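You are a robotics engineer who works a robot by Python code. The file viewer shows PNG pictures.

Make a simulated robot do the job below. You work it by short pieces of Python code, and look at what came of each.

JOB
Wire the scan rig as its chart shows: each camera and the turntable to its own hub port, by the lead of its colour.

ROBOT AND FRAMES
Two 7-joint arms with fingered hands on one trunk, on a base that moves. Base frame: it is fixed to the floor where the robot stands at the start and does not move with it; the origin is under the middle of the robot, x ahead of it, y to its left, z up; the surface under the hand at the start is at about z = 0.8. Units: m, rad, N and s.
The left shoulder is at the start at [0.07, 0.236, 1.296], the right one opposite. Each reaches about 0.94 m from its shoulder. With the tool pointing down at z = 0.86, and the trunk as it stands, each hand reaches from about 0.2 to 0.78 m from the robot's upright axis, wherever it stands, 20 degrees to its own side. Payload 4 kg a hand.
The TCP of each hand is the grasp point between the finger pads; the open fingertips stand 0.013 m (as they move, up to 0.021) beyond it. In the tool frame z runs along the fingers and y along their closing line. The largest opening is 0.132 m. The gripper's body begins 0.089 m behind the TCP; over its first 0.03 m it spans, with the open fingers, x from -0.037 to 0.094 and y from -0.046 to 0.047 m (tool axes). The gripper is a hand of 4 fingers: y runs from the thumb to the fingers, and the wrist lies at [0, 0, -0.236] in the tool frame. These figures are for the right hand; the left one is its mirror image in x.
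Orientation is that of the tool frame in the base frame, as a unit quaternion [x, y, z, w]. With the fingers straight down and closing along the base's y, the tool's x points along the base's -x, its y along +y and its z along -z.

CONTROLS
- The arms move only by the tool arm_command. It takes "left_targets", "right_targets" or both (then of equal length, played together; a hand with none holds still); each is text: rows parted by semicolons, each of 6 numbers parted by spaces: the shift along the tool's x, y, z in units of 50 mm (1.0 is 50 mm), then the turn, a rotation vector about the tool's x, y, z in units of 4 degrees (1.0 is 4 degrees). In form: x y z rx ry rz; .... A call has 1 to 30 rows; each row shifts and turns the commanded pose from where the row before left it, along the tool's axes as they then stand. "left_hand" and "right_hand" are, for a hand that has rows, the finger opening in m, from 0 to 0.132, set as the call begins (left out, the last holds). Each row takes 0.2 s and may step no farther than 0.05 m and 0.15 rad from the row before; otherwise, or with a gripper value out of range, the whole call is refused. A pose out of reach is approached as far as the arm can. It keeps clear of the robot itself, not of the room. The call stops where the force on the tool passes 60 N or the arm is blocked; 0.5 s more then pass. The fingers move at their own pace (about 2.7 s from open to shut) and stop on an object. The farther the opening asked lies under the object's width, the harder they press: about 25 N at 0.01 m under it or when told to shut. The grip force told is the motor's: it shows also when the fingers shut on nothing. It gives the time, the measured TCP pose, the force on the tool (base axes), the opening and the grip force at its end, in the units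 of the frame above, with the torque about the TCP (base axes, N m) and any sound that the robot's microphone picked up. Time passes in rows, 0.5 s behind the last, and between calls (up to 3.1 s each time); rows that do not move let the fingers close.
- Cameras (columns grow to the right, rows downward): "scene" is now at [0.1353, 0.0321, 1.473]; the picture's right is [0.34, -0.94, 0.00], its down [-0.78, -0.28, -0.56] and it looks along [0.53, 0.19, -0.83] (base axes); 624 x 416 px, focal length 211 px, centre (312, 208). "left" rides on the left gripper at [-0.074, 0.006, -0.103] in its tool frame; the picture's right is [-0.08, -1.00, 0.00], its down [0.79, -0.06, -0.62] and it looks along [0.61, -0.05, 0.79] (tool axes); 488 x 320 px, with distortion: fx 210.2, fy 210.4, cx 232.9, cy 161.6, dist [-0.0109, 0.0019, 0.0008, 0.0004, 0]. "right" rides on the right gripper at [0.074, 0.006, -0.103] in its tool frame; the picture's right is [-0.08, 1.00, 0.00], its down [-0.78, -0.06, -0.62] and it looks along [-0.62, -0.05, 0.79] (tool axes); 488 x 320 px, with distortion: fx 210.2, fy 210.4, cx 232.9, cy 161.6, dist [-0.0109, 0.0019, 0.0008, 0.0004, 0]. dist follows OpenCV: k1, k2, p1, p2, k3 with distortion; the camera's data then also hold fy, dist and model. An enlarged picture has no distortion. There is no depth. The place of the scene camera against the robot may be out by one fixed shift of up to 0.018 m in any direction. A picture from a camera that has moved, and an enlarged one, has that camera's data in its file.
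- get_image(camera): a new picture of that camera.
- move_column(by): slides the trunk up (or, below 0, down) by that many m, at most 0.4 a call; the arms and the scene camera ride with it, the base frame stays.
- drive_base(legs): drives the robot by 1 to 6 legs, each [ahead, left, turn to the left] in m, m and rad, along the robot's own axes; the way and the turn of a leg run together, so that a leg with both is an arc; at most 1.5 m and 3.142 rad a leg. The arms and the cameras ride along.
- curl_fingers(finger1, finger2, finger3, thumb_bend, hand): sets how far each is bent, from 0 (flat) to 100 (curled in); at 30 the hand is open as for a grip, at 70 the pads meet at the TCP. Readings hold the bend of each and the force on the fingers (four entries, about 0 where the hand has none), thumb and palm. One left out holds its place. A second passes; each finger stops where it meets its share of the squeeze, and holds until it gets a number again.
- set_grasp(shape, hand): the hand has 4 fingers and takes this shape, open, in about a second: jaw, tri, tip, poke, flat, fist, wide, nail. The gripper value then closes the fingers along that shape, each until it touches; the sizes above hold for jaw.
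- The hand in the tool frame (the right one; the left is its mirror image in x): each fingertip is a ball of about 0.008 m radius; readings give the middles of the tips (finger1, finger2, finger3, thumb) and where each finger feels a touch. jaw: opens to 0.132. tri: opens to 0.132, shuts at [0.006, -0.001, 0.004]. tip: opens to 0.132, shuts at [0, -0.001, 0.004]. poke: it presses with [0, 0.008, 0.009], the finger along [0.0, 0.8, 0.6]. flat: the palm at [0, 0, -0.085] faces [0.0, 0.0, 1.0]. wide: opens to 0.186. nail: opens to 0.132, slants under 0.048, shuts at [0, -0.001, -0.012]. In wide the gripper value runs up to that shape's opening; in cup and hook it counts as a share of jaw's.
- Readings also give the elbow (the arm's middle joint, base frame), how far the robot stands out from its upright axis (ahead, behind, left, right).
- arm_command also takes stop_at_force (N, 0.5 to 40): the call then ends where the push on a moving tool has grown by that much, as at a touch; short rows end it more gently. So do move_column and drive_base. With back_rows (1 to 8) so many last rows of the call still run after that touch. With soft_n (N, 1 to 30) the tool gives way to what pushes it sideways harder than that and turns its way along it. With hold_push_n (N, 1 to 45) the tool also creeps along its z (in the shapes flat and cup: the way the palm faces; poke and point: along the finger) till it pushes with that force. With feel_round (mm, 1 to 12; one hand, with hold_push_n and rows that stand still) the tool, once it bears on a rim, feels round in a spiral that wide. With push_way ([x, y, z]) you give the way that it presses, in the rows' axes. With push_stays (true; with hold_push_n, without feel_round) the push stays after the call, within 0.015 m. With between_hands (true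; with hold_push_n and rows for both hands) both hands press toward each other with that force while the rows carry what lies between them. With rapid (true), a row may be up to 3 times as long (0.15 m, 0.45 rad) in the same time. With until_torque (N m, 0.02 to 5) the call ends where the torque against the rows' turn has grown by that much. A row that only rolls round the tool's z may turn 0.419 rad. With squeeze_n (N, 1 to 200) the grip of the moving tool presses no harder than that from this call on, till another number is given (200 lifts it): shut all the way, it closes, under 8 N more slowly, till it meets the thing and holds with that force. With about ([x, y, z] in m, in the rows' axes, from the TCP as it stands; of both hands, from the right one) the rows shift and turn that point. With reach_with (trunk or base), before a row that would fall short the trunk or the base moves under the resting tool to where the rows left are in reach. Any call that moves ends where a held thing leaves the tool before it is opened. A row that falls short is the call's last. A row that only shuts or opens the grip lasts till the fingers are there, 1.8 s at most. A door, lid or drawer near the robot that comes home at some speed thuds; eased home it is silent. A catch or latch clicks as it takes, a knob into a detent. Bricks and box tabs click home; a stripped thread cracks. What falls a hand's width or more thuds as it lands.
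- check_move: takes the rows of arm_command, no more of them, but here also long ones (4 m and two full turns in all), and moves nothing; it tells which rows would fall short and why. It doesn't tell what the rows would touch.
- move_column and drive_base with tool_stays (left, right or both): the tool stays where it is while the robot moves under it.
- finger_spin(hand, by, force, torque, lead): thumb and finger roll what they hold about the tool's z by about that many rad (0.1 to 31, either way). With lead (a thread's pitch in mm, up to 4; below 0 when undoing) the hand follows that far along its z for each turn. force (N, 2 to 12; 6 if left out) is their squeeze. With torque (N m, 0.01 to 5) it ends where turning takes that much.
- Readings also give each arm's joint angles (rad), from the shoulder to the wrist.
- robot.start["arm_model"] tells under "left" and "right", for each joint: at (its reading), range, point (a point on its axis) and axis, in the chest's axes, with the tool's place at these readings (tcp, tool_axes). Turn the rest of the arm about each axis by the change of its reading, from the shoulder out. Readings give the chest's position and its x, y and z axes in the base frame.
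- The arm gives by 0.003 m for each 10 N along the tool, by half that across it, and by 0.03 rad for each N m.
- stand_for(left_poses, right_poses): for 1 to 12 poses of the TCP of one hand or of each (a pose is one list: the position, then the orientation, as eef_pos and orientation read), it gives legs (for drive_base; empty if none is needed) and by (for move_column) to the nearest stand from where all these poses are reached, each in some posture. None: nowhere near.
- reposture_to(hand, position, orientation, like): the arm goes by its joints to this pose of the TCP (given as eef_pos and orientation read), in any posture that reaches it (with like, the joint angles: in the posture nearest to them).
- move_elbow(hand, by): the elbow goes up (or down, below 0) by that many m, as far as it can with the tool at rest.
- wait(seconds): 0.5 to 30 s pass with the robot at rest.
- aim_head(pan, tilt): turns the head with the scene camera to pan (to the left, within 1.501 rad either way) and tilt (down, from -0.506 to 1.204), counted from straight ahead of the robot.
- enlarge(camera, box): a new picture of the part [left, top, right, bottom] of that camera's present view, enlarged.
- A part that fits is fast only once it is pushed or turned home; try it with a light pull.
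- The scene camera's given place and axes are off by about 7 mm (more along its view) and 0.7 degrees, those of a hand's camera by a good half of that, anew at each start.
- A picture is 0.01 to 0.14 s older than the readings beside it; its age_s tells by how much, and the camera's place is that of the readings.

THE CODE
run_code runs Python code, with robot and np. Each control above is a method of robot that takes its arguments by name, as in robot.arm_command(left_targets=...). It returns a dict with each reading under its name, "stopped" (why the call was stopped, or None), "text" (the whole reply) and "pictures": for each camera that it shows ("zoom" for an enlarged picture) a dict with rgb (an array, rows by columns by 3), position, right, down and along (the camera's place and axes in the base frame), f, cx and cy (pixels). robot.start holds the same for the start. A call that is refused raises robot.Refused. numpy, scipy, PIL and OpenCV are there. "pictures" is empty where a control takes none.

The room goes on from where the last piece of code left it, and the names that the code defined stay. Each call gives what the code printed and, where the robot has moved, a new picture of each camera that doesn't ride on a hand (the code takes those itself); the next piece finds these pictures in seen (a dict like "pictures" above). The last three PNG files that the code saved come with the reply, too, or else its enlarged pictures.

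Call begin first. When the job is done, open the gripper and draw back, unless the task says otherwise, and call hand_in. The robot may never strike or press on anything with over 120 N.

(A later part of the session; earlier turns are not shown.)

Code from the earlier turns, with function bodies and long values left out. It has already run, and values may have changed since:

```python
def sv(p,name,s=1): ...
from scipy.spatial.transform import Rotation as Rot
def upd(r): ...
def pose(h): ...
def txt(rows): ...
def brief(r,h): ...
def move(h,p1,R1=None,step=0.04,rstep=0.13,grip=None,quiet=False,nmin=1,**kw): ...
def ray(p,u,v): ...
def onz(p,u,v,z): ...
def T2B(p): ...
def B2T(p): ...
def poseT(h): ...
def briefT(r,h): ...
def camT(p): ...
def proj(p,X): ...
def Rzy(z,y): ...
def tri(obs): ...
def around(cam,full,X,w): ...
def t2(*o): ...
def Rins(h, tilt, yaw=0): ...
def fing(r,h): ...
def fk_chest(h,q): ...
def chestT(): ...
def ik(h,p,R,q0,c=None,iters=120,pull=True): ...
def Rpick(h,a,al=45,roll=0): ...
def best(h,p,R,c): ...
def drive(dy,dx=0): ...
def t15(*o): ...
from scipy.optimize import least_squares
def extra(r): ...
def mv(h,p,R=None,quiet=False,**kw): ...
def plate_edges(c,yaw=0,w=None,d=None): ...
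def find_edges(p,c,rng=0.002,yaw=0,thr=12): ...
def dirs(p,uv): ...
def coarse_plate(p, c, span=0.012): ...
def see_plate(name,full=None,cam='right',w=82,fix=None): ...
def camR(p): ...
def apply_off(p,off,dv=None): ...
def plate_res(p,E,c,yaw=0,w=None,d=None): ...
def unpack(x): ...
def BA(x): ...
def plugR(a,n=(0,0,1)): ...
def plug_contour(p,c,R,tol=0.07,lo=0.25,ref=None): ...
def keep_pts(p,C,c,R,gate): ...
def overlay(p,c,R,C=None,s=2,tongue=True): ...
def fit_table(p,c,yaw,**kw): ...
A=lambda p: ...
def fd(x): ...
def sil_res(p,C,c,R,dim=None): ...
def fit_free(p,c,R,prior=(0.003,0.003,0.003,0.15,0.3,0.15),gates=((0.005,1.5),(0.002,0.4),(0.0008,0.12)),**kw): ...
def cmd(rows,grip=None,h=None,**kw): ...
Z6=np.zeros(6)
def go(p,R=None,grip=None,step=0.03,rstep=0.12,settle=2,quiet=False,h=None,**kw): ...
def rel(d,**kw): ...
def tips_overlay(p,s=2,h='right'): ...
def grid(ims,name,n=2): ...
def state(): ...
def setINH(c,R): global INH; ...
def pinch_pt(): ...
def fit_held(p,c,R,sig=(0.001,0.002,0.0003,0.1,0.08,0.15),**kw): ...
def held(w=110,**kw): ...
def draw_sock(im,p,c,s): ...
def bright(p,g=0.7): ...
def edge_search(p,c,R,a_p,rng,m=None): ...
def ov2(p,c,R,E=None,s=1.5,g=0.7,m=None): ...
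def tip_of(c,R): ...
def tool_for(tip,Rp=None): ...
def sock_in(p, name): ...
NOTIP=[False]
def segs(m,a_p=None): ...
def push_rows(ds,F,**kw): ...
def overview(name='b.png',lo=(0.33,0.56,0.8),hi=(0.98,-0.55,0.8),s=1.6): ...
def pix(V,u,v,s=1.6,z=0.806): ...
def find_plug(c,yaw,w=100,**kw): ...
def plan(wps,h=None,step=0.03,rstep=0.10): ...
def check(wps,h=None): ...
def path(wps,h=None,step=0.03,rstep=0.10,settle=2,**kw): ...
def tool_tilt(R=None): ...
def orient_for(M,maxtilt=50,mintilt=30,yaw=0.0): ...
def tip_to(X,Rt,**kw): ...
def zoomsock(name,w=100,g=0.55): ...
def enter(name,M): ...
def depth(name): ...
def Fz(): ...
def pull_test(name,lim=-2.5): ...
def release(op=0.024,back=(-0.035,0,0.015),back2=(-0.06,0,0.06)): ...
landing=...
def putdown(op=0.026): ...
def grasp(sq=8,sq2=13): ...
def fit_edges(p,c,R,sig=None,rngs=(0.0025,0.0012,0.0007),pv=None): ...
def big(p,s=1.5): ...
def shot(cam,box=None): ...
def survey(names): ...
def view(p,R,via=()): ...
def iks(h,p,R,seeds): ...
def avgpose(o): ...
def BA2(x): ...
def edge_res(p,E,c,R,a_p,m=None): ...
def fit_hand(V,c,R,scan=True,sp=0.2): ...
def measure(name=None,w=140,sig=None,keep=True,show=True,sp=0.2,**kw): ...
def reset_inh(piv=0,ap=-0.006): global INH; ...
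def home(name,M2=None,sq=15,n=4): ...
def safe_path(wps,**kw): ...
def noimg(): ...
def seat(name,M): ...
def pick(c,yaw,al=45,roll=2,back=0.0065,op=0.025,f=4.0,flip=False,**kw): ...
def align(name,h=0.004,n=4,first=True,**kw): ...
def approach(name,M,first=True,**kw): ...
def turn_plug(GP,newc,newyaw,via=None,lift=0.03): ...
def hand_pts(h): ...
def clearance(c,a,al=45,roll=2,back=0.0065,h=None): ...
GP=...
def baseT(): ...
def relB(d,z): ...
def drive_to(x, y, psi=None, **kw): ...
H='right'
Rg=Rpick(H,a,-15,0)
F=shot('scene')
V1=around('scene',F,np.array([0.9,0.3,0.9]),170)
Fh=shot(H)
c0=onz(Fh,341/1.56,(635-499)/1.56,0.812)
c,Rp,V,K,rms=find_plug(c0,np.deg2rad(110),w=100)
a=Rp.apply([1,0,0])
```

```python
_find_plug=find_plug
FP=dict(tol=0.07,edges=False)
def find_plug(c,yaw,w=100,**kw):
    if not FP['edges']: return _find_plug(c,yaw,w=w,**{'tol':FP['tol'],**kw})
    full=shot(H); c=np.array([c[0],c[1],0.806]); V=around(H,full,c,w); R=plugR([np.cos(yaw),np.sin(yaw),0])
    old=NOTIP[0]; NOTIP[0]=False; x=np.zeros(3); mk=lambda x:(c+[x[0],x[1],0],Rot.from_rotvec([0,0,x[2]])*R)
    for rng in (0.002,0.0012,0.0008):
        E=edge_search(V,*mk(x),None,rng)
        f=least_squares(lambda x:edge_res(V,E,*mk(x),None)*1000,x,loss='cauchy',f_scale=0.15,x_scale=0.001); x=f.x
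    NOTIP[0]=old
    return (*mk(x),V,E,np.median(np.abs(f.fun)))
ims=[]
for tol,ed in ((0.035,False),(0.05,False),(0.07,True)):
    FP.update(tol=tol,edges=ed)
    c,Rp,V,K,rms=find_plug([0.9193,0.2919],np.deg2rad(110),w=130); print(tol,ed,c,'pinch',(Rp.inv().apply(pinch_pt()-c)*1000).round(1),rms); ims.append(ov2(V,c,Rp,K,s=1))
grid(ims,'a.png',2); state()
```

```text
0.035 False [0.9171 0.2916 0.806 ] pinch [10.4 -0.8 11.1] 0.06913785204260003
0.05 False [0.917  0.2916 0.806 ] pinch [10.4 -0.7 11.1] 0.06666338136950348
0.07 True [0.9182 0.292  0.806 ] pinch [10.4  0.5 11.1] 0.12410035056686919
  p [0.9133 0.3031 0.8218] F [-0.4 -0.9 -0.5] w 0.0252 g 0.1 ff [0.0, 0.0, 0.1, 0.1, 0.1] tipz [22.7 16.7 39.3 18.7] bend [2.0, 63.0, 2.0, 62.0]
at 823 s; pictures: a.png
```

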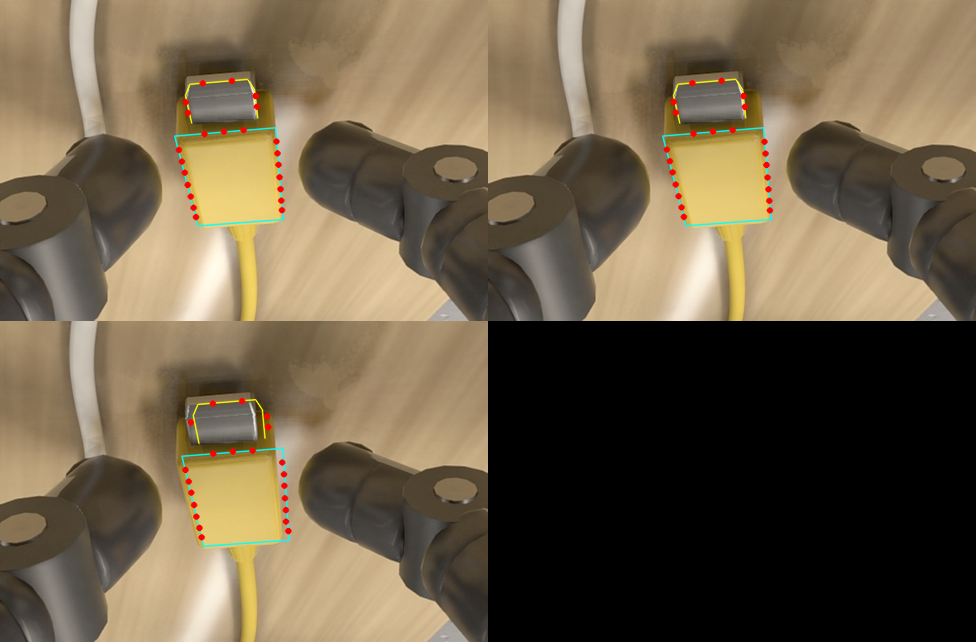

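```python
FP.update(tol=0.04,edges=False)
GP=pick([0.917,0.2916,0.806],np.deg2rad(110),al=-20,roll=0,back=0.002,op=0.024)
c,Rp,V,K,rms=find_plug(GP[0],np.deg2rad(110),w=130); pl=Rp.inv().apply(pinch_pt()-c); print('pinch',(pl*1000).round(1),rms)
i0=ov2(V,c,Rp,K)
if pl[2]<0.0068 and abs(pl[0]+0.002)<0.003:
    cmd([Z6]*6,grip=0.0,squeeze_n=7); state()
    rel([0,0,0.03],step=0.005,quiet=True); cmd([Z6]*4,grip=0.0,squeeze_n=10); state()
Fh=shot(H); grid([i0,big(Fh)],'a.png',1)
```

```text
plug [0.9171 0.2915 0.806 ] yaw 109.3
  !! stopped in row 8 (right hand): the force on the tool changed by as much as was asked; the commanded pose now lies on the row's line, as far along as the tool got
  p [0.9163 0.2902 0.8162] F [-0.2  0.3  2.1] w 0.0237 g 0.1 ff [0.0, 0.1, 0.1, 0.0, 0.1] tipz [16.9 11.1 33.6 12.4] bend [2.0, 63.0, 2.0, 63.0]
pinch [-3.5  1.2  5.5] 0.11402964539299586
  p [0.9163 0.2904 0.8158] F [0.  0.1 0.5] w 0.0155 g 3.4 ff [0.0, 3.1, 0.0, 0.0, 3.3] tipz [10.2 10.8 26.9 12.8] bend [15.0, 66.0, 14.0, 65.0]
    touch [None, [-0.0007, -0.0061, 0.0007], None, [0.0007, 0.0074, 0.0024]]
  p [0.9157 0.29   0.8457] F [ 0.2 -0.6 -0.1] w 0.0138 g 4.8 ff [0.0, 4.2, 0.0, 0.1, 4.2] tipz [37.9 40.7 53.7 41.9] bend [19.0, 66.0, 20.0, 66.0]
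    touch [None, [-0.0001, -0.0054, -0.0009], None, [-0.0004, 0.0073, 0.0002]]
at 831 s; pictures: scene, a.png
```

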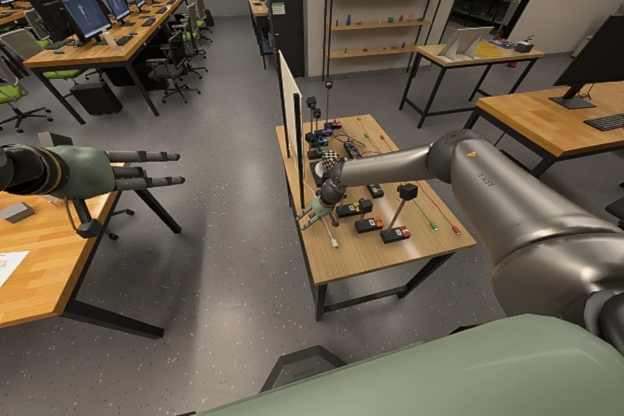

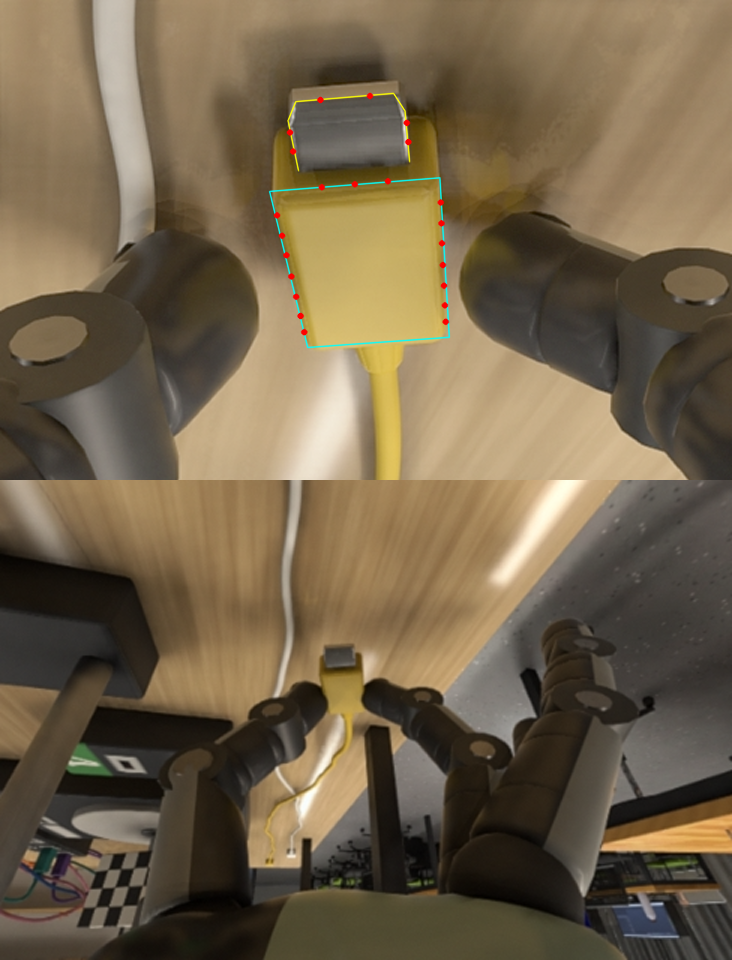

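```python
Rg=poseT(H)[1]
safe_path([((0.92,0.34,0.93),Rg),((0.925,0.38,1.05),Rg),((0.925,0.38,1.18),Rpick(H,[0,1,0],-20,0))],step=0.012,stop_at_force=4); state()
F=shot('scene'); V1=around('scene',F,np.array([0.92,0.15,0.9]),170); Fh=shot(H)
grid([big(V1,1.2),big(Fh,1.56)],'a.png',1)
for tl in (-20,-35,-50):
    r=robot.check_move(right_targets=txt(plan([((0.925,0.42,1.50),Rpick(H,[0,1,0],tl,0))],H,step=0.12,rstep=0.35))); print(tl,r['text'][:200])
```

```text
t 846.6 right T [0.9276 0.3816 1.179 ] y [ 1.    -0.001 -0.006] z [-0.006 -0.339 -0.941] F [ 0.5 -0.1  0.1] w 0.0135 g 4.4 stop None
   q [2.115, 0.663, -1.976, 2.005, -1.257, 0.021, 1.325] elbow [0.68 0.62 1.52]
  p [0.9276 0.3816 1.179 ] F [ 0.5 -0.1  0.1] w 0.0135 g 4.4 ff [0.1, 3.9, 0.0, 0.1, 3.8] tipz [368.9 373.9 385.5 375.4] bend [20.0, 66.0, 20.0, 66.0]
    touch [None, [-0.0002, -0.0056, -0.0005], None, [-0.0003, 0.0066, 0.0019]]
-20 every row is in reach
right fingertips at the last pose, as now bent (base frame): [[0.857, 0.691, 1.492], [0.797, 0.65, 1.496], [0.868, 0.649, 1.508], [0.767, 0.643, 1.497]]
-35 every row is in reach
right fingertips at the last pose, as now bent (base frame): [[0.858, 0.688, 1.487], [0.797, 0.649, 1.497], [0.868, 0.651, 1.513], [0.767, 0.642, 1.497]]
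-50 every row is in reach
right fingertips at the last pose, as now bent (base frame): [[0.859, 0.684, 1.483], [0.797, 0.648, 1.498], [0.867, 0.655, 1.518], [0.767, 0.641, 1.498]]
at 847 s; pictures: scene, a.png
```

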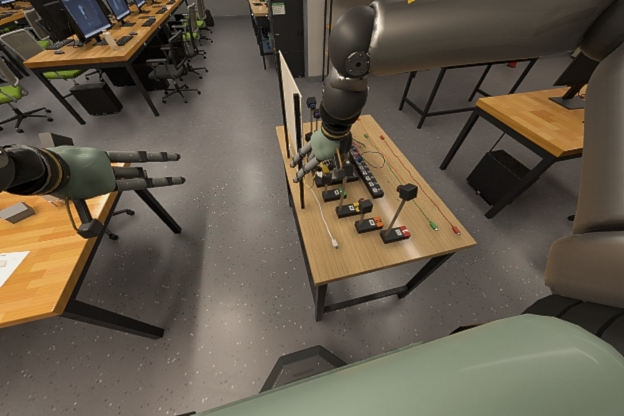

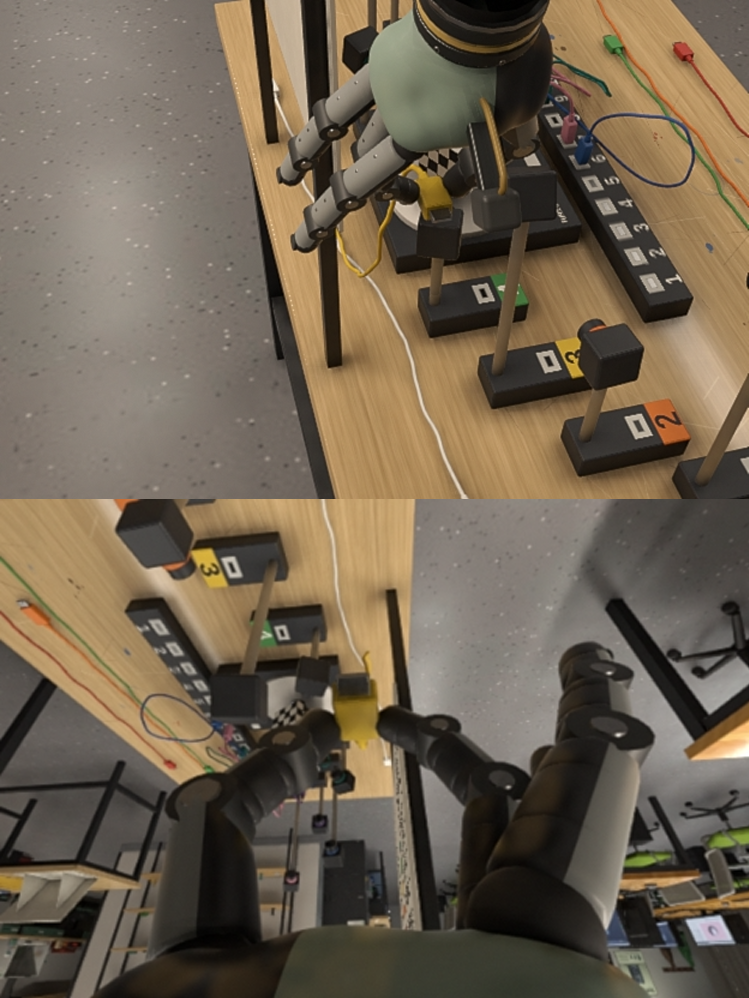

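```python
Rc=Rpick(H,[0,1,0],-25,0)
safe_path([((0.925,0.38,1.50),Rc)],step=0.012,stop_at_force=4); state()
r=upd(robot.move_column(by=0.075)); print(r['stopped'],poseT(H)[0])
r=upd(robot.aim_head(pan=-0.25,tilt=0.65))
F=shot('scene'); V1=around('scene',F,np.array([0.92,0.3,0.95]),200); Fh=shot(H)
grid([big(V1,1.2),big(Fh,1.56)],'a.png',1)
```

```text
t 860.4 right T [0.9241 0.3783 1.5006] y [ 1.     0.002 -0.004] z [-0.003 -0.42  -0.907] F [-0.2  0.1  0.2] w 0.0138 g 4.2 stop None
   q [2.798, 0.393, -2.197, 1.532, -1.353, 0.721, 0.991] elbow [0.76 0.74 1.69]
  p [0.9241 0.3783 1.5006] F [-0.2  0.1  0.2] w 0.0138 g 4.2 ff [0.0, 4.1, 0.0, 0.0, 4.1] tipz [688.9 695.4 709.1 697.2] bend [20.0, 65.0, 20.0, 66.0]
    touch [None, [-0.0003, -0.0062, -0.0009], None, [0.0005, 0.0078, 0.0005]]
None [0.9263 0.3784 1.576 ]
at 864 s; pictures: scene, a.png
```

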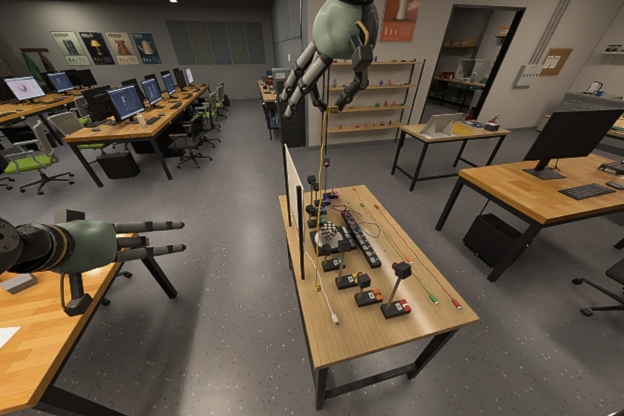

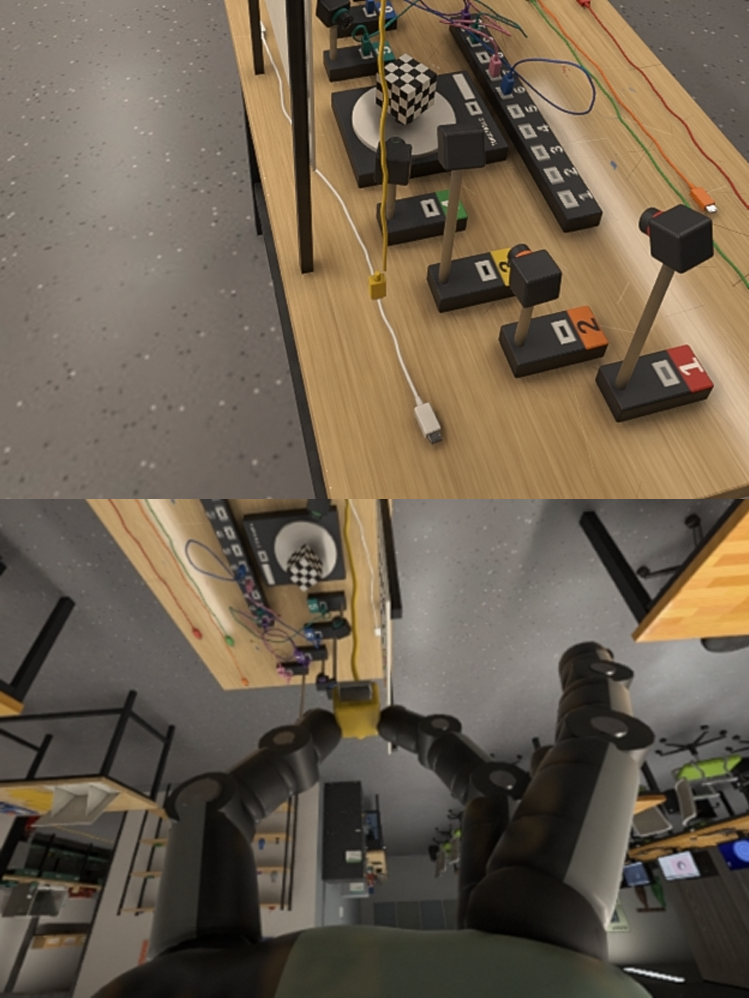

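```python
safe_path([((0.925,0.47,1.585),Rc)],step=0.008); state()
r=upd(robot.drive_base(legs=[[0,0,0.785]])); print(baseT(),r['stopped'],r['right_width'])
drive_to(*baseT()[0],psi=0.0); state()
drive_to(-0.02,0.94); state()
r=upd(robot.aim_head(pan=-0.5,tilt=0.7))
noimg()
```

```text
t 870.9 right T [0.9228 0.473  1.5852] y [1.    0.002 0.004] z [ 0.005 -0.424 -0.906] F [0.1 0.4 0.2] w 0.0138 g 3.9 stop None
   q [2.953, 0.527, -2.089, 1.799, -1.433, 0.77, 1.121] elbow [0.72 0.79 1.77]
  p [0.9228 0.473  1.5852] F [0.1 0.4 0.2] w 0.0138 g 3.9 ff [0.0, 4.0, 0.0, 0.0, 3.9] tipz [774.1 780.1 794.5 781.7] bend [20.0, 65.0, 20.0, 66.0]
    touch [None, [-0.0008, -0.0067, -0.0003], None, [-0.0001, 0.0084, 0.0003]]
(array([1.0986, 0.9455]), -0.779) None 0.0138
base (array([1.1012, 0.9432]), 0.0050000000000000044) None [0.55, 0.288, 0.591, 0.462]
  p [1.573  0.7628 1.586 ] F [ 1.1 -0.1  0.4] w 0.0138 g 4.7 ff [0.0, 3.8, 0.0, 0.0, 3.7] tipz [774.8 780.9 795.1 782.5] bend [20.0, 65.0, 20.0, 66.0]
    touch [None, [-0.0003, -0.0062, -0.0007], None, [0.0007, 0.0082, 0.0007]]
base (array([-0.0171,  0.9465]), 0.0020000000000000018) None [0.551, 0.288, 0.589, 0.464]
  p [0.4535 0.7622 1.5844] F [-0.   0.6  0. ] w 0.0139 g 4.6 ff [0.2, 4.4, 0.0, 0.1, 4.2] tipz [773.5 779.1 793.8 780.8] bend [20.0, 66.0, 20.0, 66.0]
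    touch [None, [0.0001, -0.0058, -0.0007], None, [0.0006, 0.0073, 0.0005]]
at 884 s; pictures: scene, a.png
```

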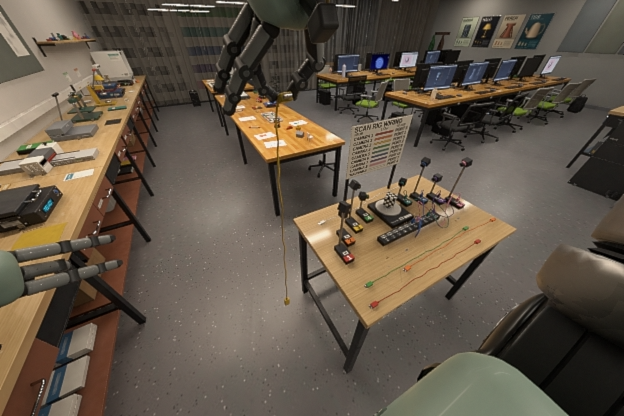

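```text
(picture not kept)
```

```python
Rl=Rpick(H,[0,-1,0],-20,0)
safe_path([(relB((0.43,-0.20),1.575),Rl)],step=0.01,rstep=0.06); state()
drive_to(-0.03,0.45); state()
r=upd(robot.aim_head(pan=-0.3,tilt=0.85))
r=upd(robot.wait(seconds=3))
F=shot('scene'); p=poseT(H)[0]; V1=around('scene',F,np.array([p[0],p[1],0.86]),130); print(p)
grid([big(V1,1.5)],'a.png',1)
```

```text
t 894.0 right T [0.4133 0.7474 1.5745] y [-1.    -0.004 -0.004] z [ 0.003  0.342 -0.94 ] F [ 0.8 -0.1 -0.5] w 0.0139 g 4.5 stop None
   q [2.969, 0.557, -2.388, 1.641, -1.361, 1.304, -0.679] elbow [0.13 0.54 1.76]
  p [0.4133 0.7474 1.5745] F [ 0.8 -0.1 -0.5] w 0.0139 g 4.5 ff [0.0, 4.3, 0.0, 0.1, 4.2] tipz [764.5 768.8 781.2 771. ] bend [20.0, 66.0, 20.0, 66.0]
    touch [None, [-0.0001, -0.0056, -0.0004], None, [0.0009, 0.0078, -0.0004]]
base (array([-0.0277,  0.4461]), 0.0020000000000000018) None [0.551, 0.288, 0.592, 0.481]
  p [0.3992 0.2542 1.5752] F [-0.6  0.2 -0.5] w 0.0139 g 5.0 ff [0.0, 4.3, 0.1, 0.0, 4.3] tipz [765.2 769.5 781.8 771.7] bend [20.0, 66.0, 20.0, 66.0]
    touch [None, [0.0007, -0.0051, -0.0011], None, [0.0007, 0.008, 0.0009]]
[0.3985 0.2506 1.574 ]
at 903 s; pictures: scene, a.png
```

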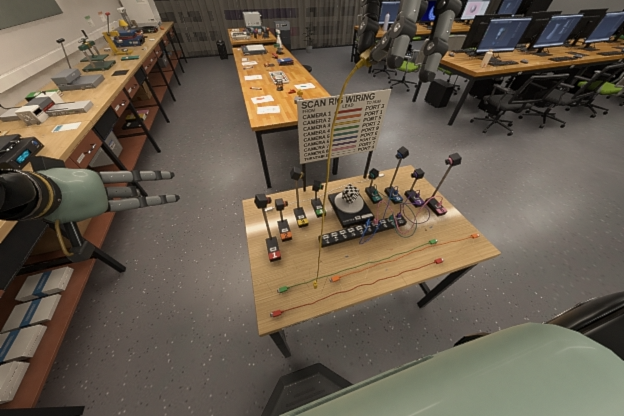

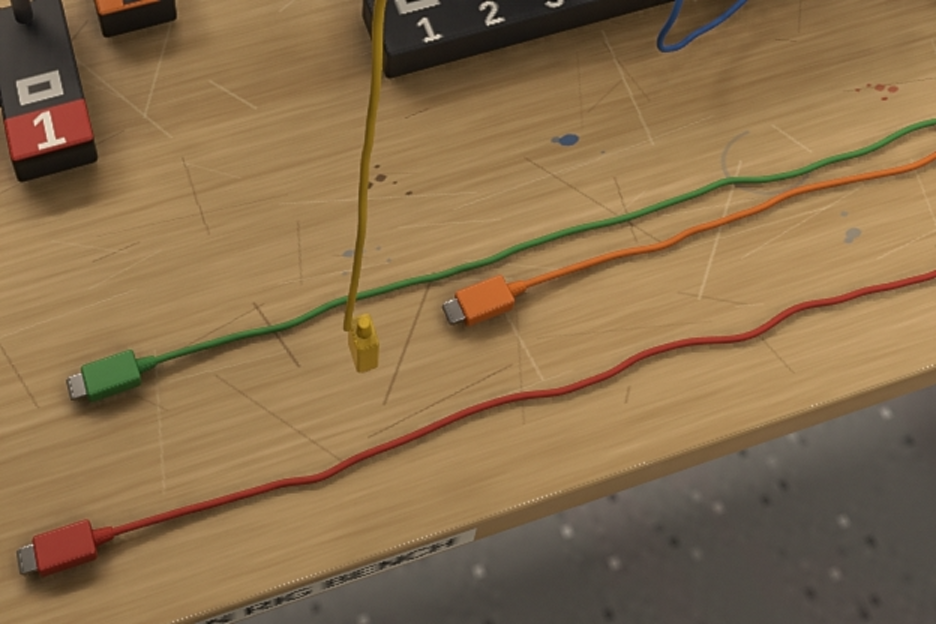

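```python
for z in (0.82,0.85,0.88,0.91): print(z,pix(V1,365,350,s=1.5,z=z))
for n,u,v in (('orangeL',485,300),('greenL',110,374),('redL',65,547),('red',400,437),('green',280,326)): print(n,pix(V1,u,v,s=1.5,z=0.808))
drive_to(-0.03,0.33,tool_stays='right') ; state()
```

```text
0.82 [0.4081 0.3022 0.82  ]
0.85 [0.3974 0.3066 0.85  ]
0.88 [0.3867 0.3109 0.88  ]
0.91 [0.376  0.3153 0.91  ]
orangeL [0.4193 0.226  0.808 ]
greenL [0.4415 0.4393 0.808 ]
redL [0.3615 0.48   0.808 ]
red [0.3622 0.2974 0.808 ]
green [0.4395 0.342  0.808 ]
base (array([-0.0349,  0.3364]), -0.0020000000000000018) None [0.551, 0.288, 0.59, 0.453]
  p [0.3987 0.252  1.5748] F [ 0.2  0.4 -0.9] w 0.0138 g 4.2 ff [0.0, 3.8, 0.0, 0.0, 3.8] tipz [764.8 768.8 781.5 771.2] bend [20.0, 65.0, 20.0, 66.0]
    touch [None, [0.0005, -0.0069, -0.0017], None, [0.0003, 0.0074, -0.0001]]
at 909 s; pictures: scene
```

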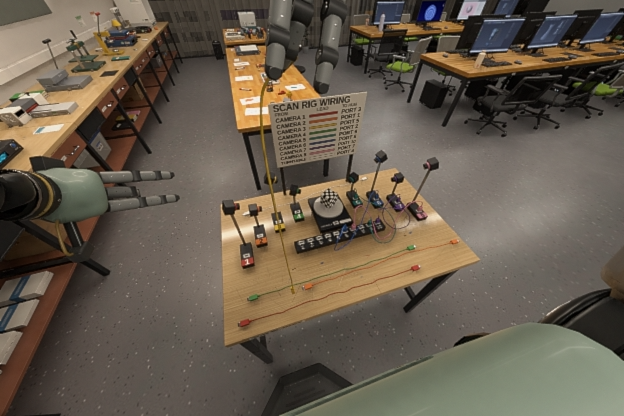

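```python
def lookat(X,w=110,s=1.0):
    F=shot('scene'); V=around('scene',F,np.array(X,float),w); return V
safe_path([((0.402,0.33,1.565),Rl)],step=0.008); r=upd(robot.wait(seconds=1.5))
ims=[]
for y,z in ((0.29,1.545),(0.25,1.525),(0.21,1.50),(0.16,1.46)):
    go((0.402,y,z),Rl,step=0.008,quiet=True); V=lookat((0.40,0.33,0.81),90); ims.append(V['rgb'])
grid(ims,'a.png',2); state()
```

```text
t 912.9 right T [0.4015 0.3291 1.564 ] y [-1.     0.002 -0.007] z [ 0.007  0.345 -0.939] F [ 0.   0.4 -0.2] w 0.0138 g 4.1 stop None
   q [2.663, 0.374, -1.864, 1.593, -1.196, 1.108, -0.091] elbow [ 0.2  -0.    1.75]
  p [0.402  0.1596 1.4596] F [-0.1 -0.3 -0.2] w 0.0139 g 4.2 ff [0.0, 4.3, 0.1, 0.1, 4.3] tipz [649.6 654.9 666.3 656.1] bend [20.0, 65.0, 20.0, 66.0]
    touch [None, [0.0002, -0.0045, 0.0007], None, [0.0007, 0.009, 0.001]]
at 926 s; pictures: scene, a.png
```

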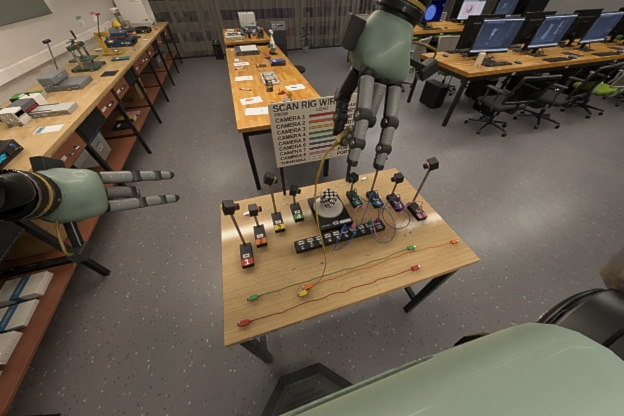

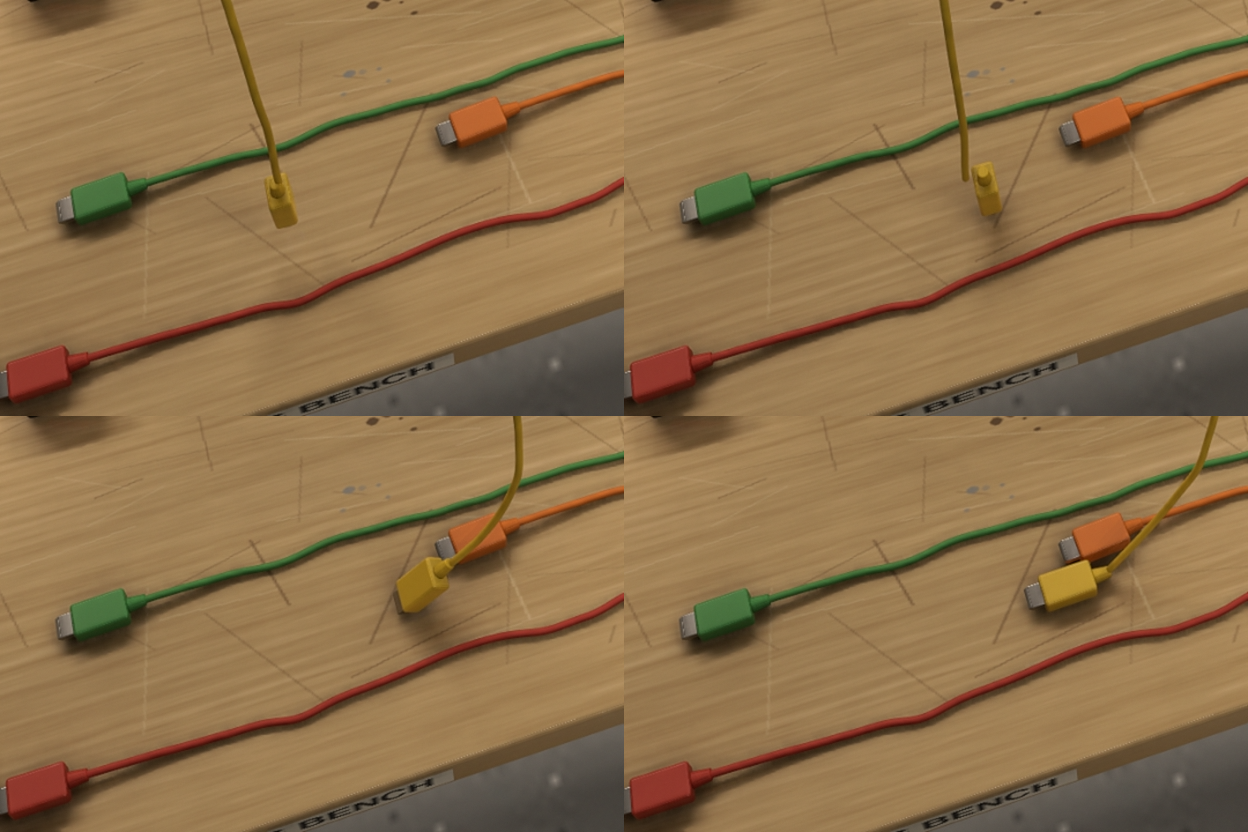

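```python
safe_path([((0.402,0.21,1.50),Rl),((0.402,0.25,1.565),Rl)],step=0.008)
drive_to(-0.035,0.42); r=upd(robot.wait(seconds=1.0))
safe_path([((0.404,0.41,1.555),Rl)],step=0.008); r=upd(robot.wait(seconds=2.5))
ims=[]
for y,z in ((0.345,1.525),(0.305,1.50),(0.255,1.46),(0.155,1.36)):
    go((0.402,y,z),Rl,step=0.008,quiet=True); V=lookat((0.40,0.30,0.81),110); ims.append(V['rgb'])
grid(ims,'a.png',2); state()
```

```text
t 931.0 right T [0.4031 0.2514 1.5653] y [-1.     0.003  0.006] z [-0.005  0.345 -0.939] F [-0.2  0.6 -0.8] w 0.0139 g 4.8 stop None
   q [2.745, 0.501, -2.002, 1.644, -1.269, 1.171, -0.279] elbow [ 0.17 -0.05  1.75]
base (array([-0.032 ,  0.4214]), -0.0030000000000000027) None [0.55, 0.288, 0.597, 0.445]
t 937.1 right T [0.4043 0.4125 1.5564] y [-1.    -0.     0.001] z [-0.001  0.341 -0.94 ] F [ 0.1 -0.7  1.1] w 0.0139 g 4.8 stop None
   q [2.637, 0.382, -1.852, 1.602, -1.206, 1.087, -0.094] elbow [0.21 0.08 1.74]
  p [0.4012 0.1548 1.3598] F [ 0.2 -0.5  0.7] w 0.0137 g 4.5 ff [0.1, 4.1, 0.1, 0.0, 4.1] tipz [549.8 555.1 566.4 556. ] bend [20.0, 66.0, 20.0, 66.0]
    touch [None, [0.0001, -0.0056, 0.0001], None, [-0.0008, 0.0082, 0.0007]]
at 953 s; pictures: scene, a.png
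```

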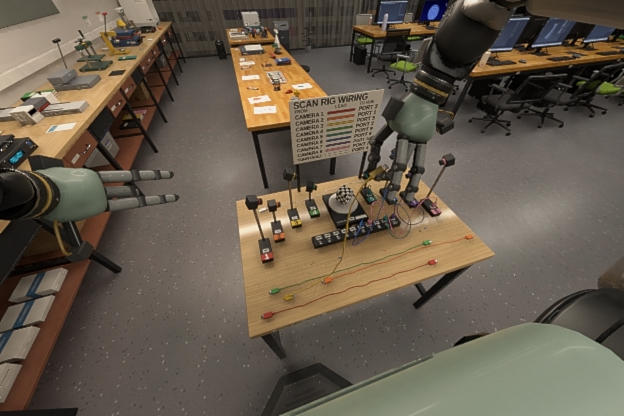

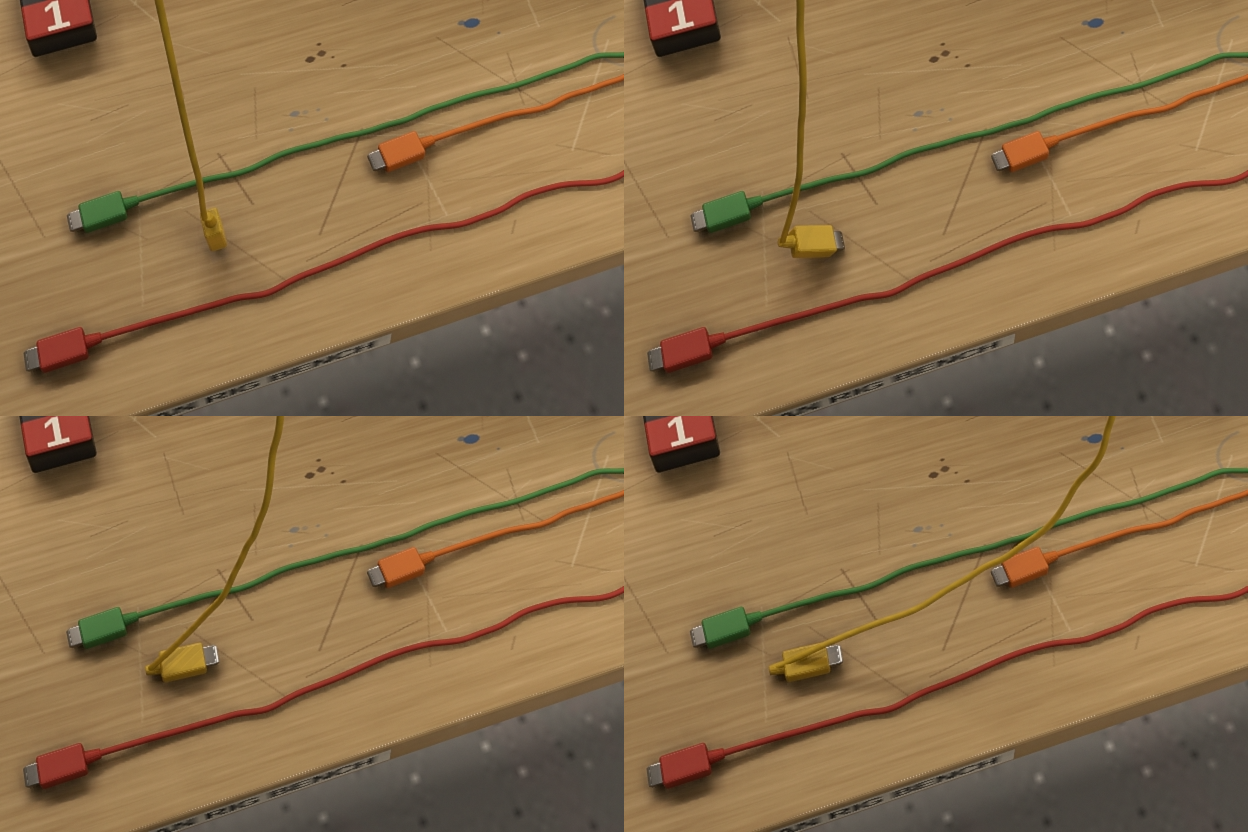

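```python
safe_path([((0.402,0.255,1.46),Rl),((0.402,0.33,1.53),Rl),((0.404,0.36,1.56),Rl)],step=0.008)
drive_to(-0.035,0.47); 
safe_path([((0.404,0.44,1.55),Rl)],step=0.008); r=upd(robot.wait(seconds=2.5))
ims=[]
for y,z in ((0.40,1.522),(0.35,1.512),(0.32,1.505)):
    go((0.402,y,z),Rl,step=0.005,quiet=True); V=lookat((0.40,0.37,0.81),100); ims.append(V['rgb'])
grid(ims,'a.png',2); state()
```

```text
t 962.4 right T [0.4052 0.3591 1.5585] y [-1.     0.001  0.002] z [-0.002  0.343 -0.939] F [ 0.6 -0.3 -0.3] w 0.0147 g 4.8 stop None
   q [2.684, 0.473, -1.922, 1.637, -1.269, 1.119, -0.222] elbow [0.19 0.05 1.74]
base (array([-0.0379,  0.4721]), 0.0020000000000000018) None [0.55, 0.288, 0.596, 0.436]
t 965.6 right T [0.4019 0.4336 1.5485] y [-1.    -0.002 -0.002] z [ 0.001  0.345 -0.938] F [ 0.6 -0.3 -0.5] w 0.0148 g 4.7 stop None
   q [2.637, 0.459, -1.866, 1.656, -1.236, 1.072, -0.147] elbow [0.2  0.11 1.74]
  p [0.4011 0.3221 1.5047] F [ 0.4 -0.5 -0.5] w 0.0149 g 4.5 ff [0.1, 4.1, 0.0, 0.0, 4.1] tipz [695.  700.1 711.8 700.9] bend [20.0, 66.0, 20.0, 65.0]
    touch [None, [0.0012, -0.0061, 0.0002], None, [-0.0008, 0.0086, 0.001]]
at 978 s; pictures: scene, a.png
```

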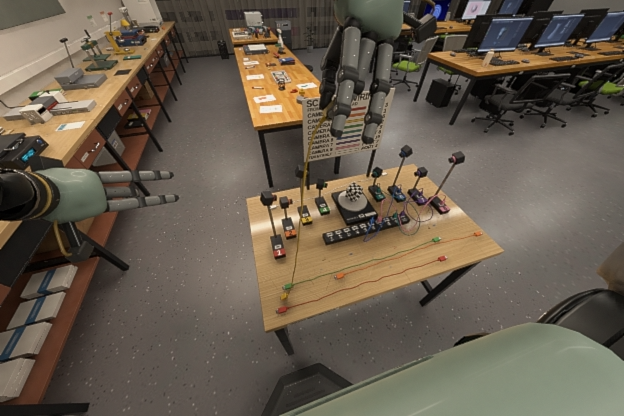

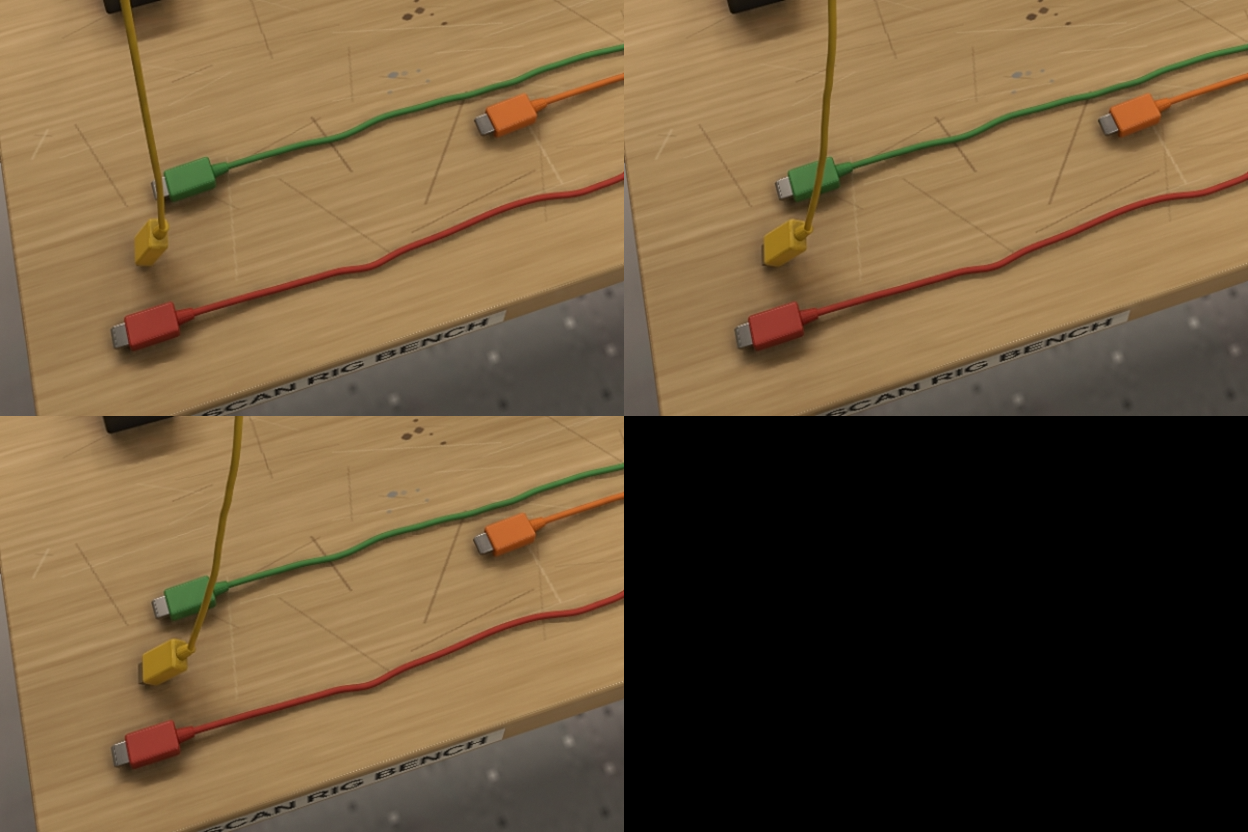

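```python
ims=[]
for y,z in ((0.27,1.498),(0.21,1.49),(0.16,1.46),(0.06,1.36)):
    go((0.402,y,z),Rl,step=0.006,quiet=True); V=lookat((0.40,0.34,0.81),110); ims.append(V['rgb'])
grid(ims,'a.png',2); state()
```

```text
!! right hand out of reach, approached as far as the arm can: row 12 (row 12: joint 3, 5 at its end (1 is at the shoulder); short by 0.007 m and 0.0 rad)
  p [0.4047 0.1155 1.4136] F [-0.4  0.2 -0.7] w 0.015 g 4.8 ff [0.1, 4.0, 0.1, 0.0, 4.0] tipz [603.7 608.3 620.4 609.3] bend [20.0, 66.0, 20.0, 65.0]
    touch [None, [-0.0007, -0.0067, -0.0007], None, [0.0, 0.0076, 0.0002]]
at 989 s; pictures: scene, a.png
```

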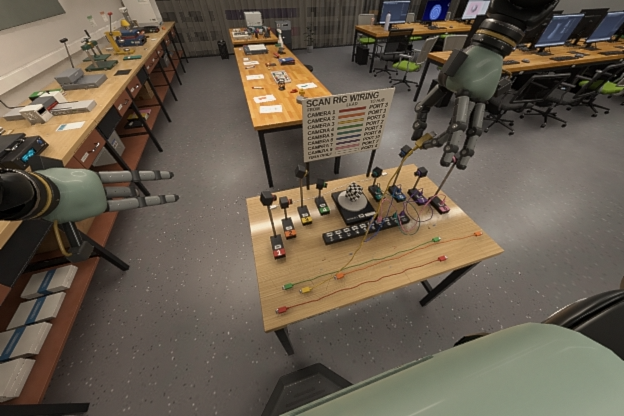

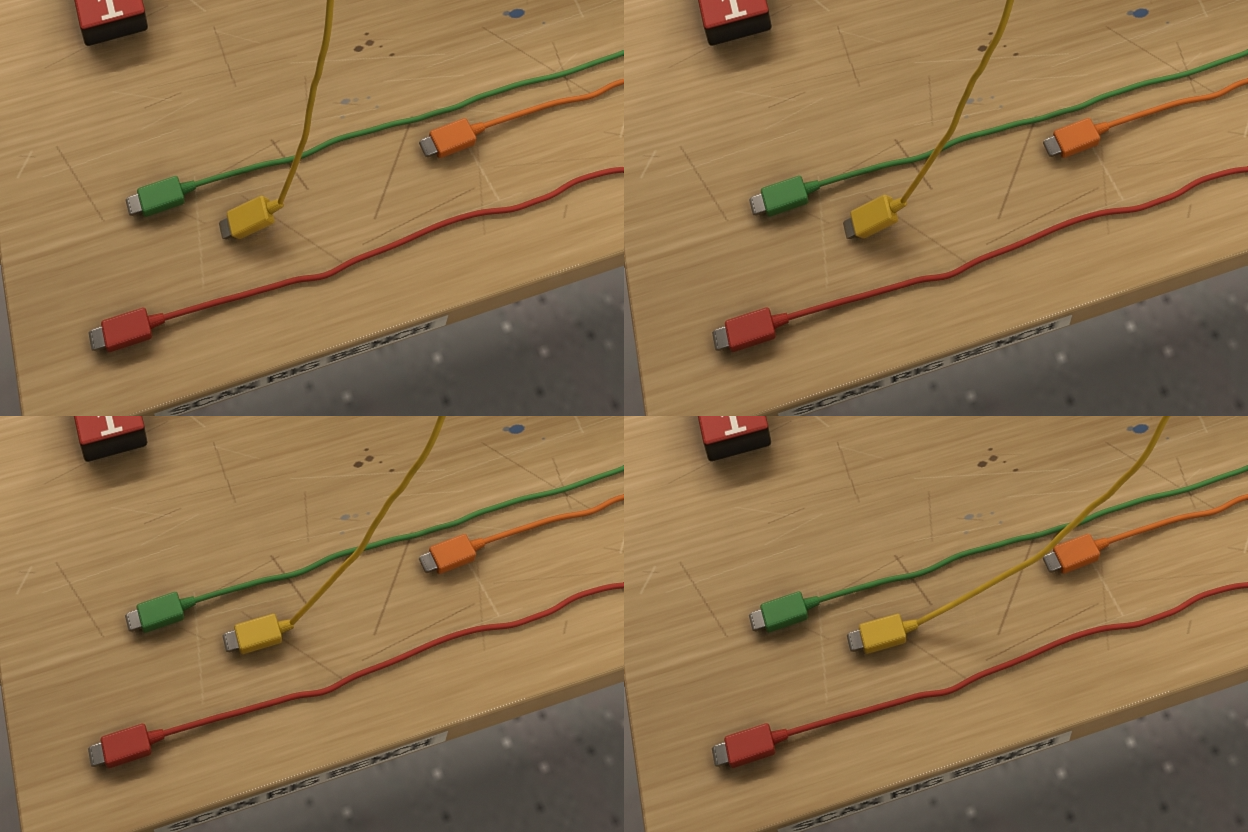

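```python
drive_to(-0.035,0.13,tool_stays='right'); state()
safe_path([((0.395,-0.02,1.27),Rl),((0.385,-0.15,1.11),Rl)],step=0.01)
drive_to(-0.035,-0.08,tool_stays='right'); state()
safe_path([((0.375,-0.27,0.95),Rl),((0.372,-0.325,0.86),Rl)],step=0.01)
r=upd(robot.aim_head(pan=0.0,tilt=0.95))
OV=overview(); Fh=shot(H); grid([big(Fh)],'a.png',1)
```

```text
base (array([-0.0357,  0.1258]), -0.0030000000000000027) None [0.55, 0.288, 0.591, 0.454]
  p [0.4043 0.1145 1.4128] F [-1.  -0.2 -0.4] w 0.015 g 4.6 ff [0.0, 4.2, 0.1, 0.0, 4.0] tipz [602.9 607.5 619.6 608.5] bend [20.0, 66.0, 20.0, 65.0]
    touch [None, [-0.0002, -0.007, -0.0002], None, [0.0001, 0.0075, 0.0005]]
t 1007.1 right T [ 0.384  -0.1525  1.113 ] y [-1.     0.001  0.006] z [-0.005  0.338 -0.941] F [ 0.   0.4 -0.9] w 0.015 g 4.7 stop None
   q [1.955, 1.244, -2.194, 2.121, -1.031, 0.201, -0.714] elbow [ 0.17 -0.43  1.49]
base (array([-0.0341, -0.0776]), 0.0030000000000000027) None [0.55, 0.288, 0.591, 0.517]
  p [ 0.3845 -0.1522  1.1112] F [-0.9  0.1  0. ] w 0.015 g 4.3 ff [0.0, 3.9, 0.1, 0.0, 4.0] tipz [301.7 306.  318.4 306.9] bend [20.0, 66.0, 20.0, 65.0]
    touch [None, [-0.0002, -0.0066, -0.0003], None, [0.0, 0.0064, -0.0001]]
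t 1020.0 right T [ 0.3709 -0.3246  0.8589] y [-1.    -0.001  0.002] z [-0.002  0.343 -0.939] F [ 0.  -1.9  0. ] w 0.0151 g 4.4 stop None
   q [1.201, 0.929, -2.126, 1.676, -0.513, -0.021, -0.925] elbow [ 0.24 -0.58  1.36]
at 1021 s; pictures: scene, b.png, a.png
```

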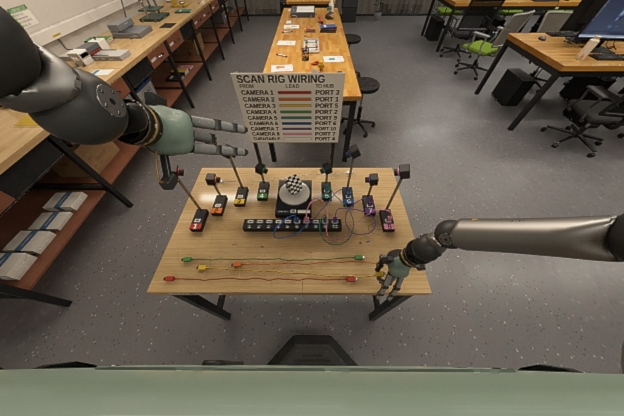

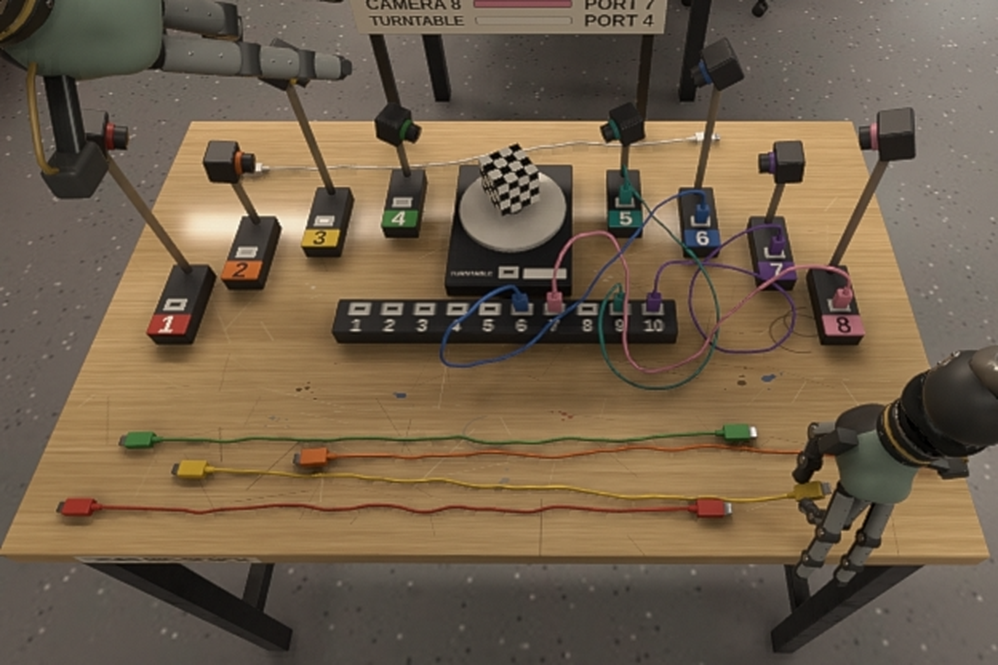

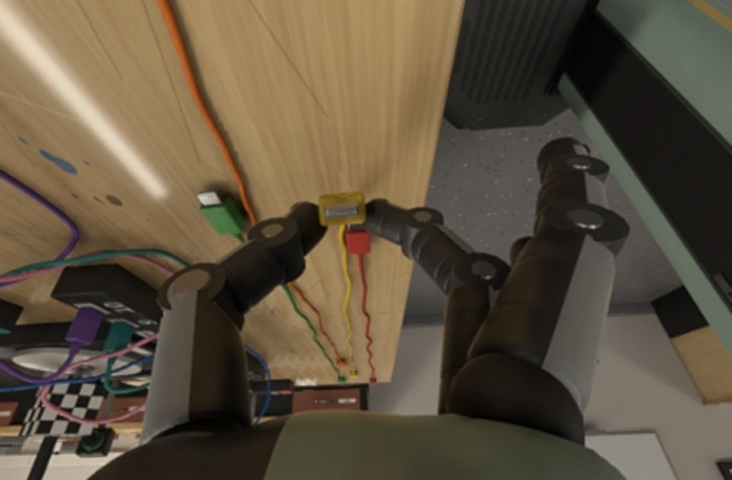

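```python
go((0.372,-0.335,0.828),Rl,step=0.005,quiet=True,stop_at_force=3)
rel([0,0,-0.012],step=0.001,settle=0,stop_at_force=2.5,quiet=True); state()
cmd([Z6]*5,grip=0.026); state(); Fh=shot(H)
rel([0,0,0.06],step=0.015,quiet=True); F2=shot(H)
grid([big(Fh),big(F2)],'a.png',1)
```

```text
p [ 0.372  -0.3342  0.8162] F [-0.   0.7  0.2] w 0.0148 g 4.8 ff [0.0, 2.9, 0.1, 0.0, 2.6] tipz [ 6.8 12.  23.5 12.6] bend [20.0, 67.0, 20.0, 66.0]
    touch [None, [0.0005, -0.0068, -0.0005], None, [-0.0003, 0.0036, -0.0005]]
  p [ 0.3721 -0.3344  0.8161] F [0.6 0.7 0.8] w 0.0274 g 0.1 ff [0.0, 0.0, 0.0, 0.0, 0.1] tipz [19.5 11.  34.3 12.2] bend [2.0, 63.0, 1.0, 62.0]
at 1030 s; pictures: scene, a.png
```

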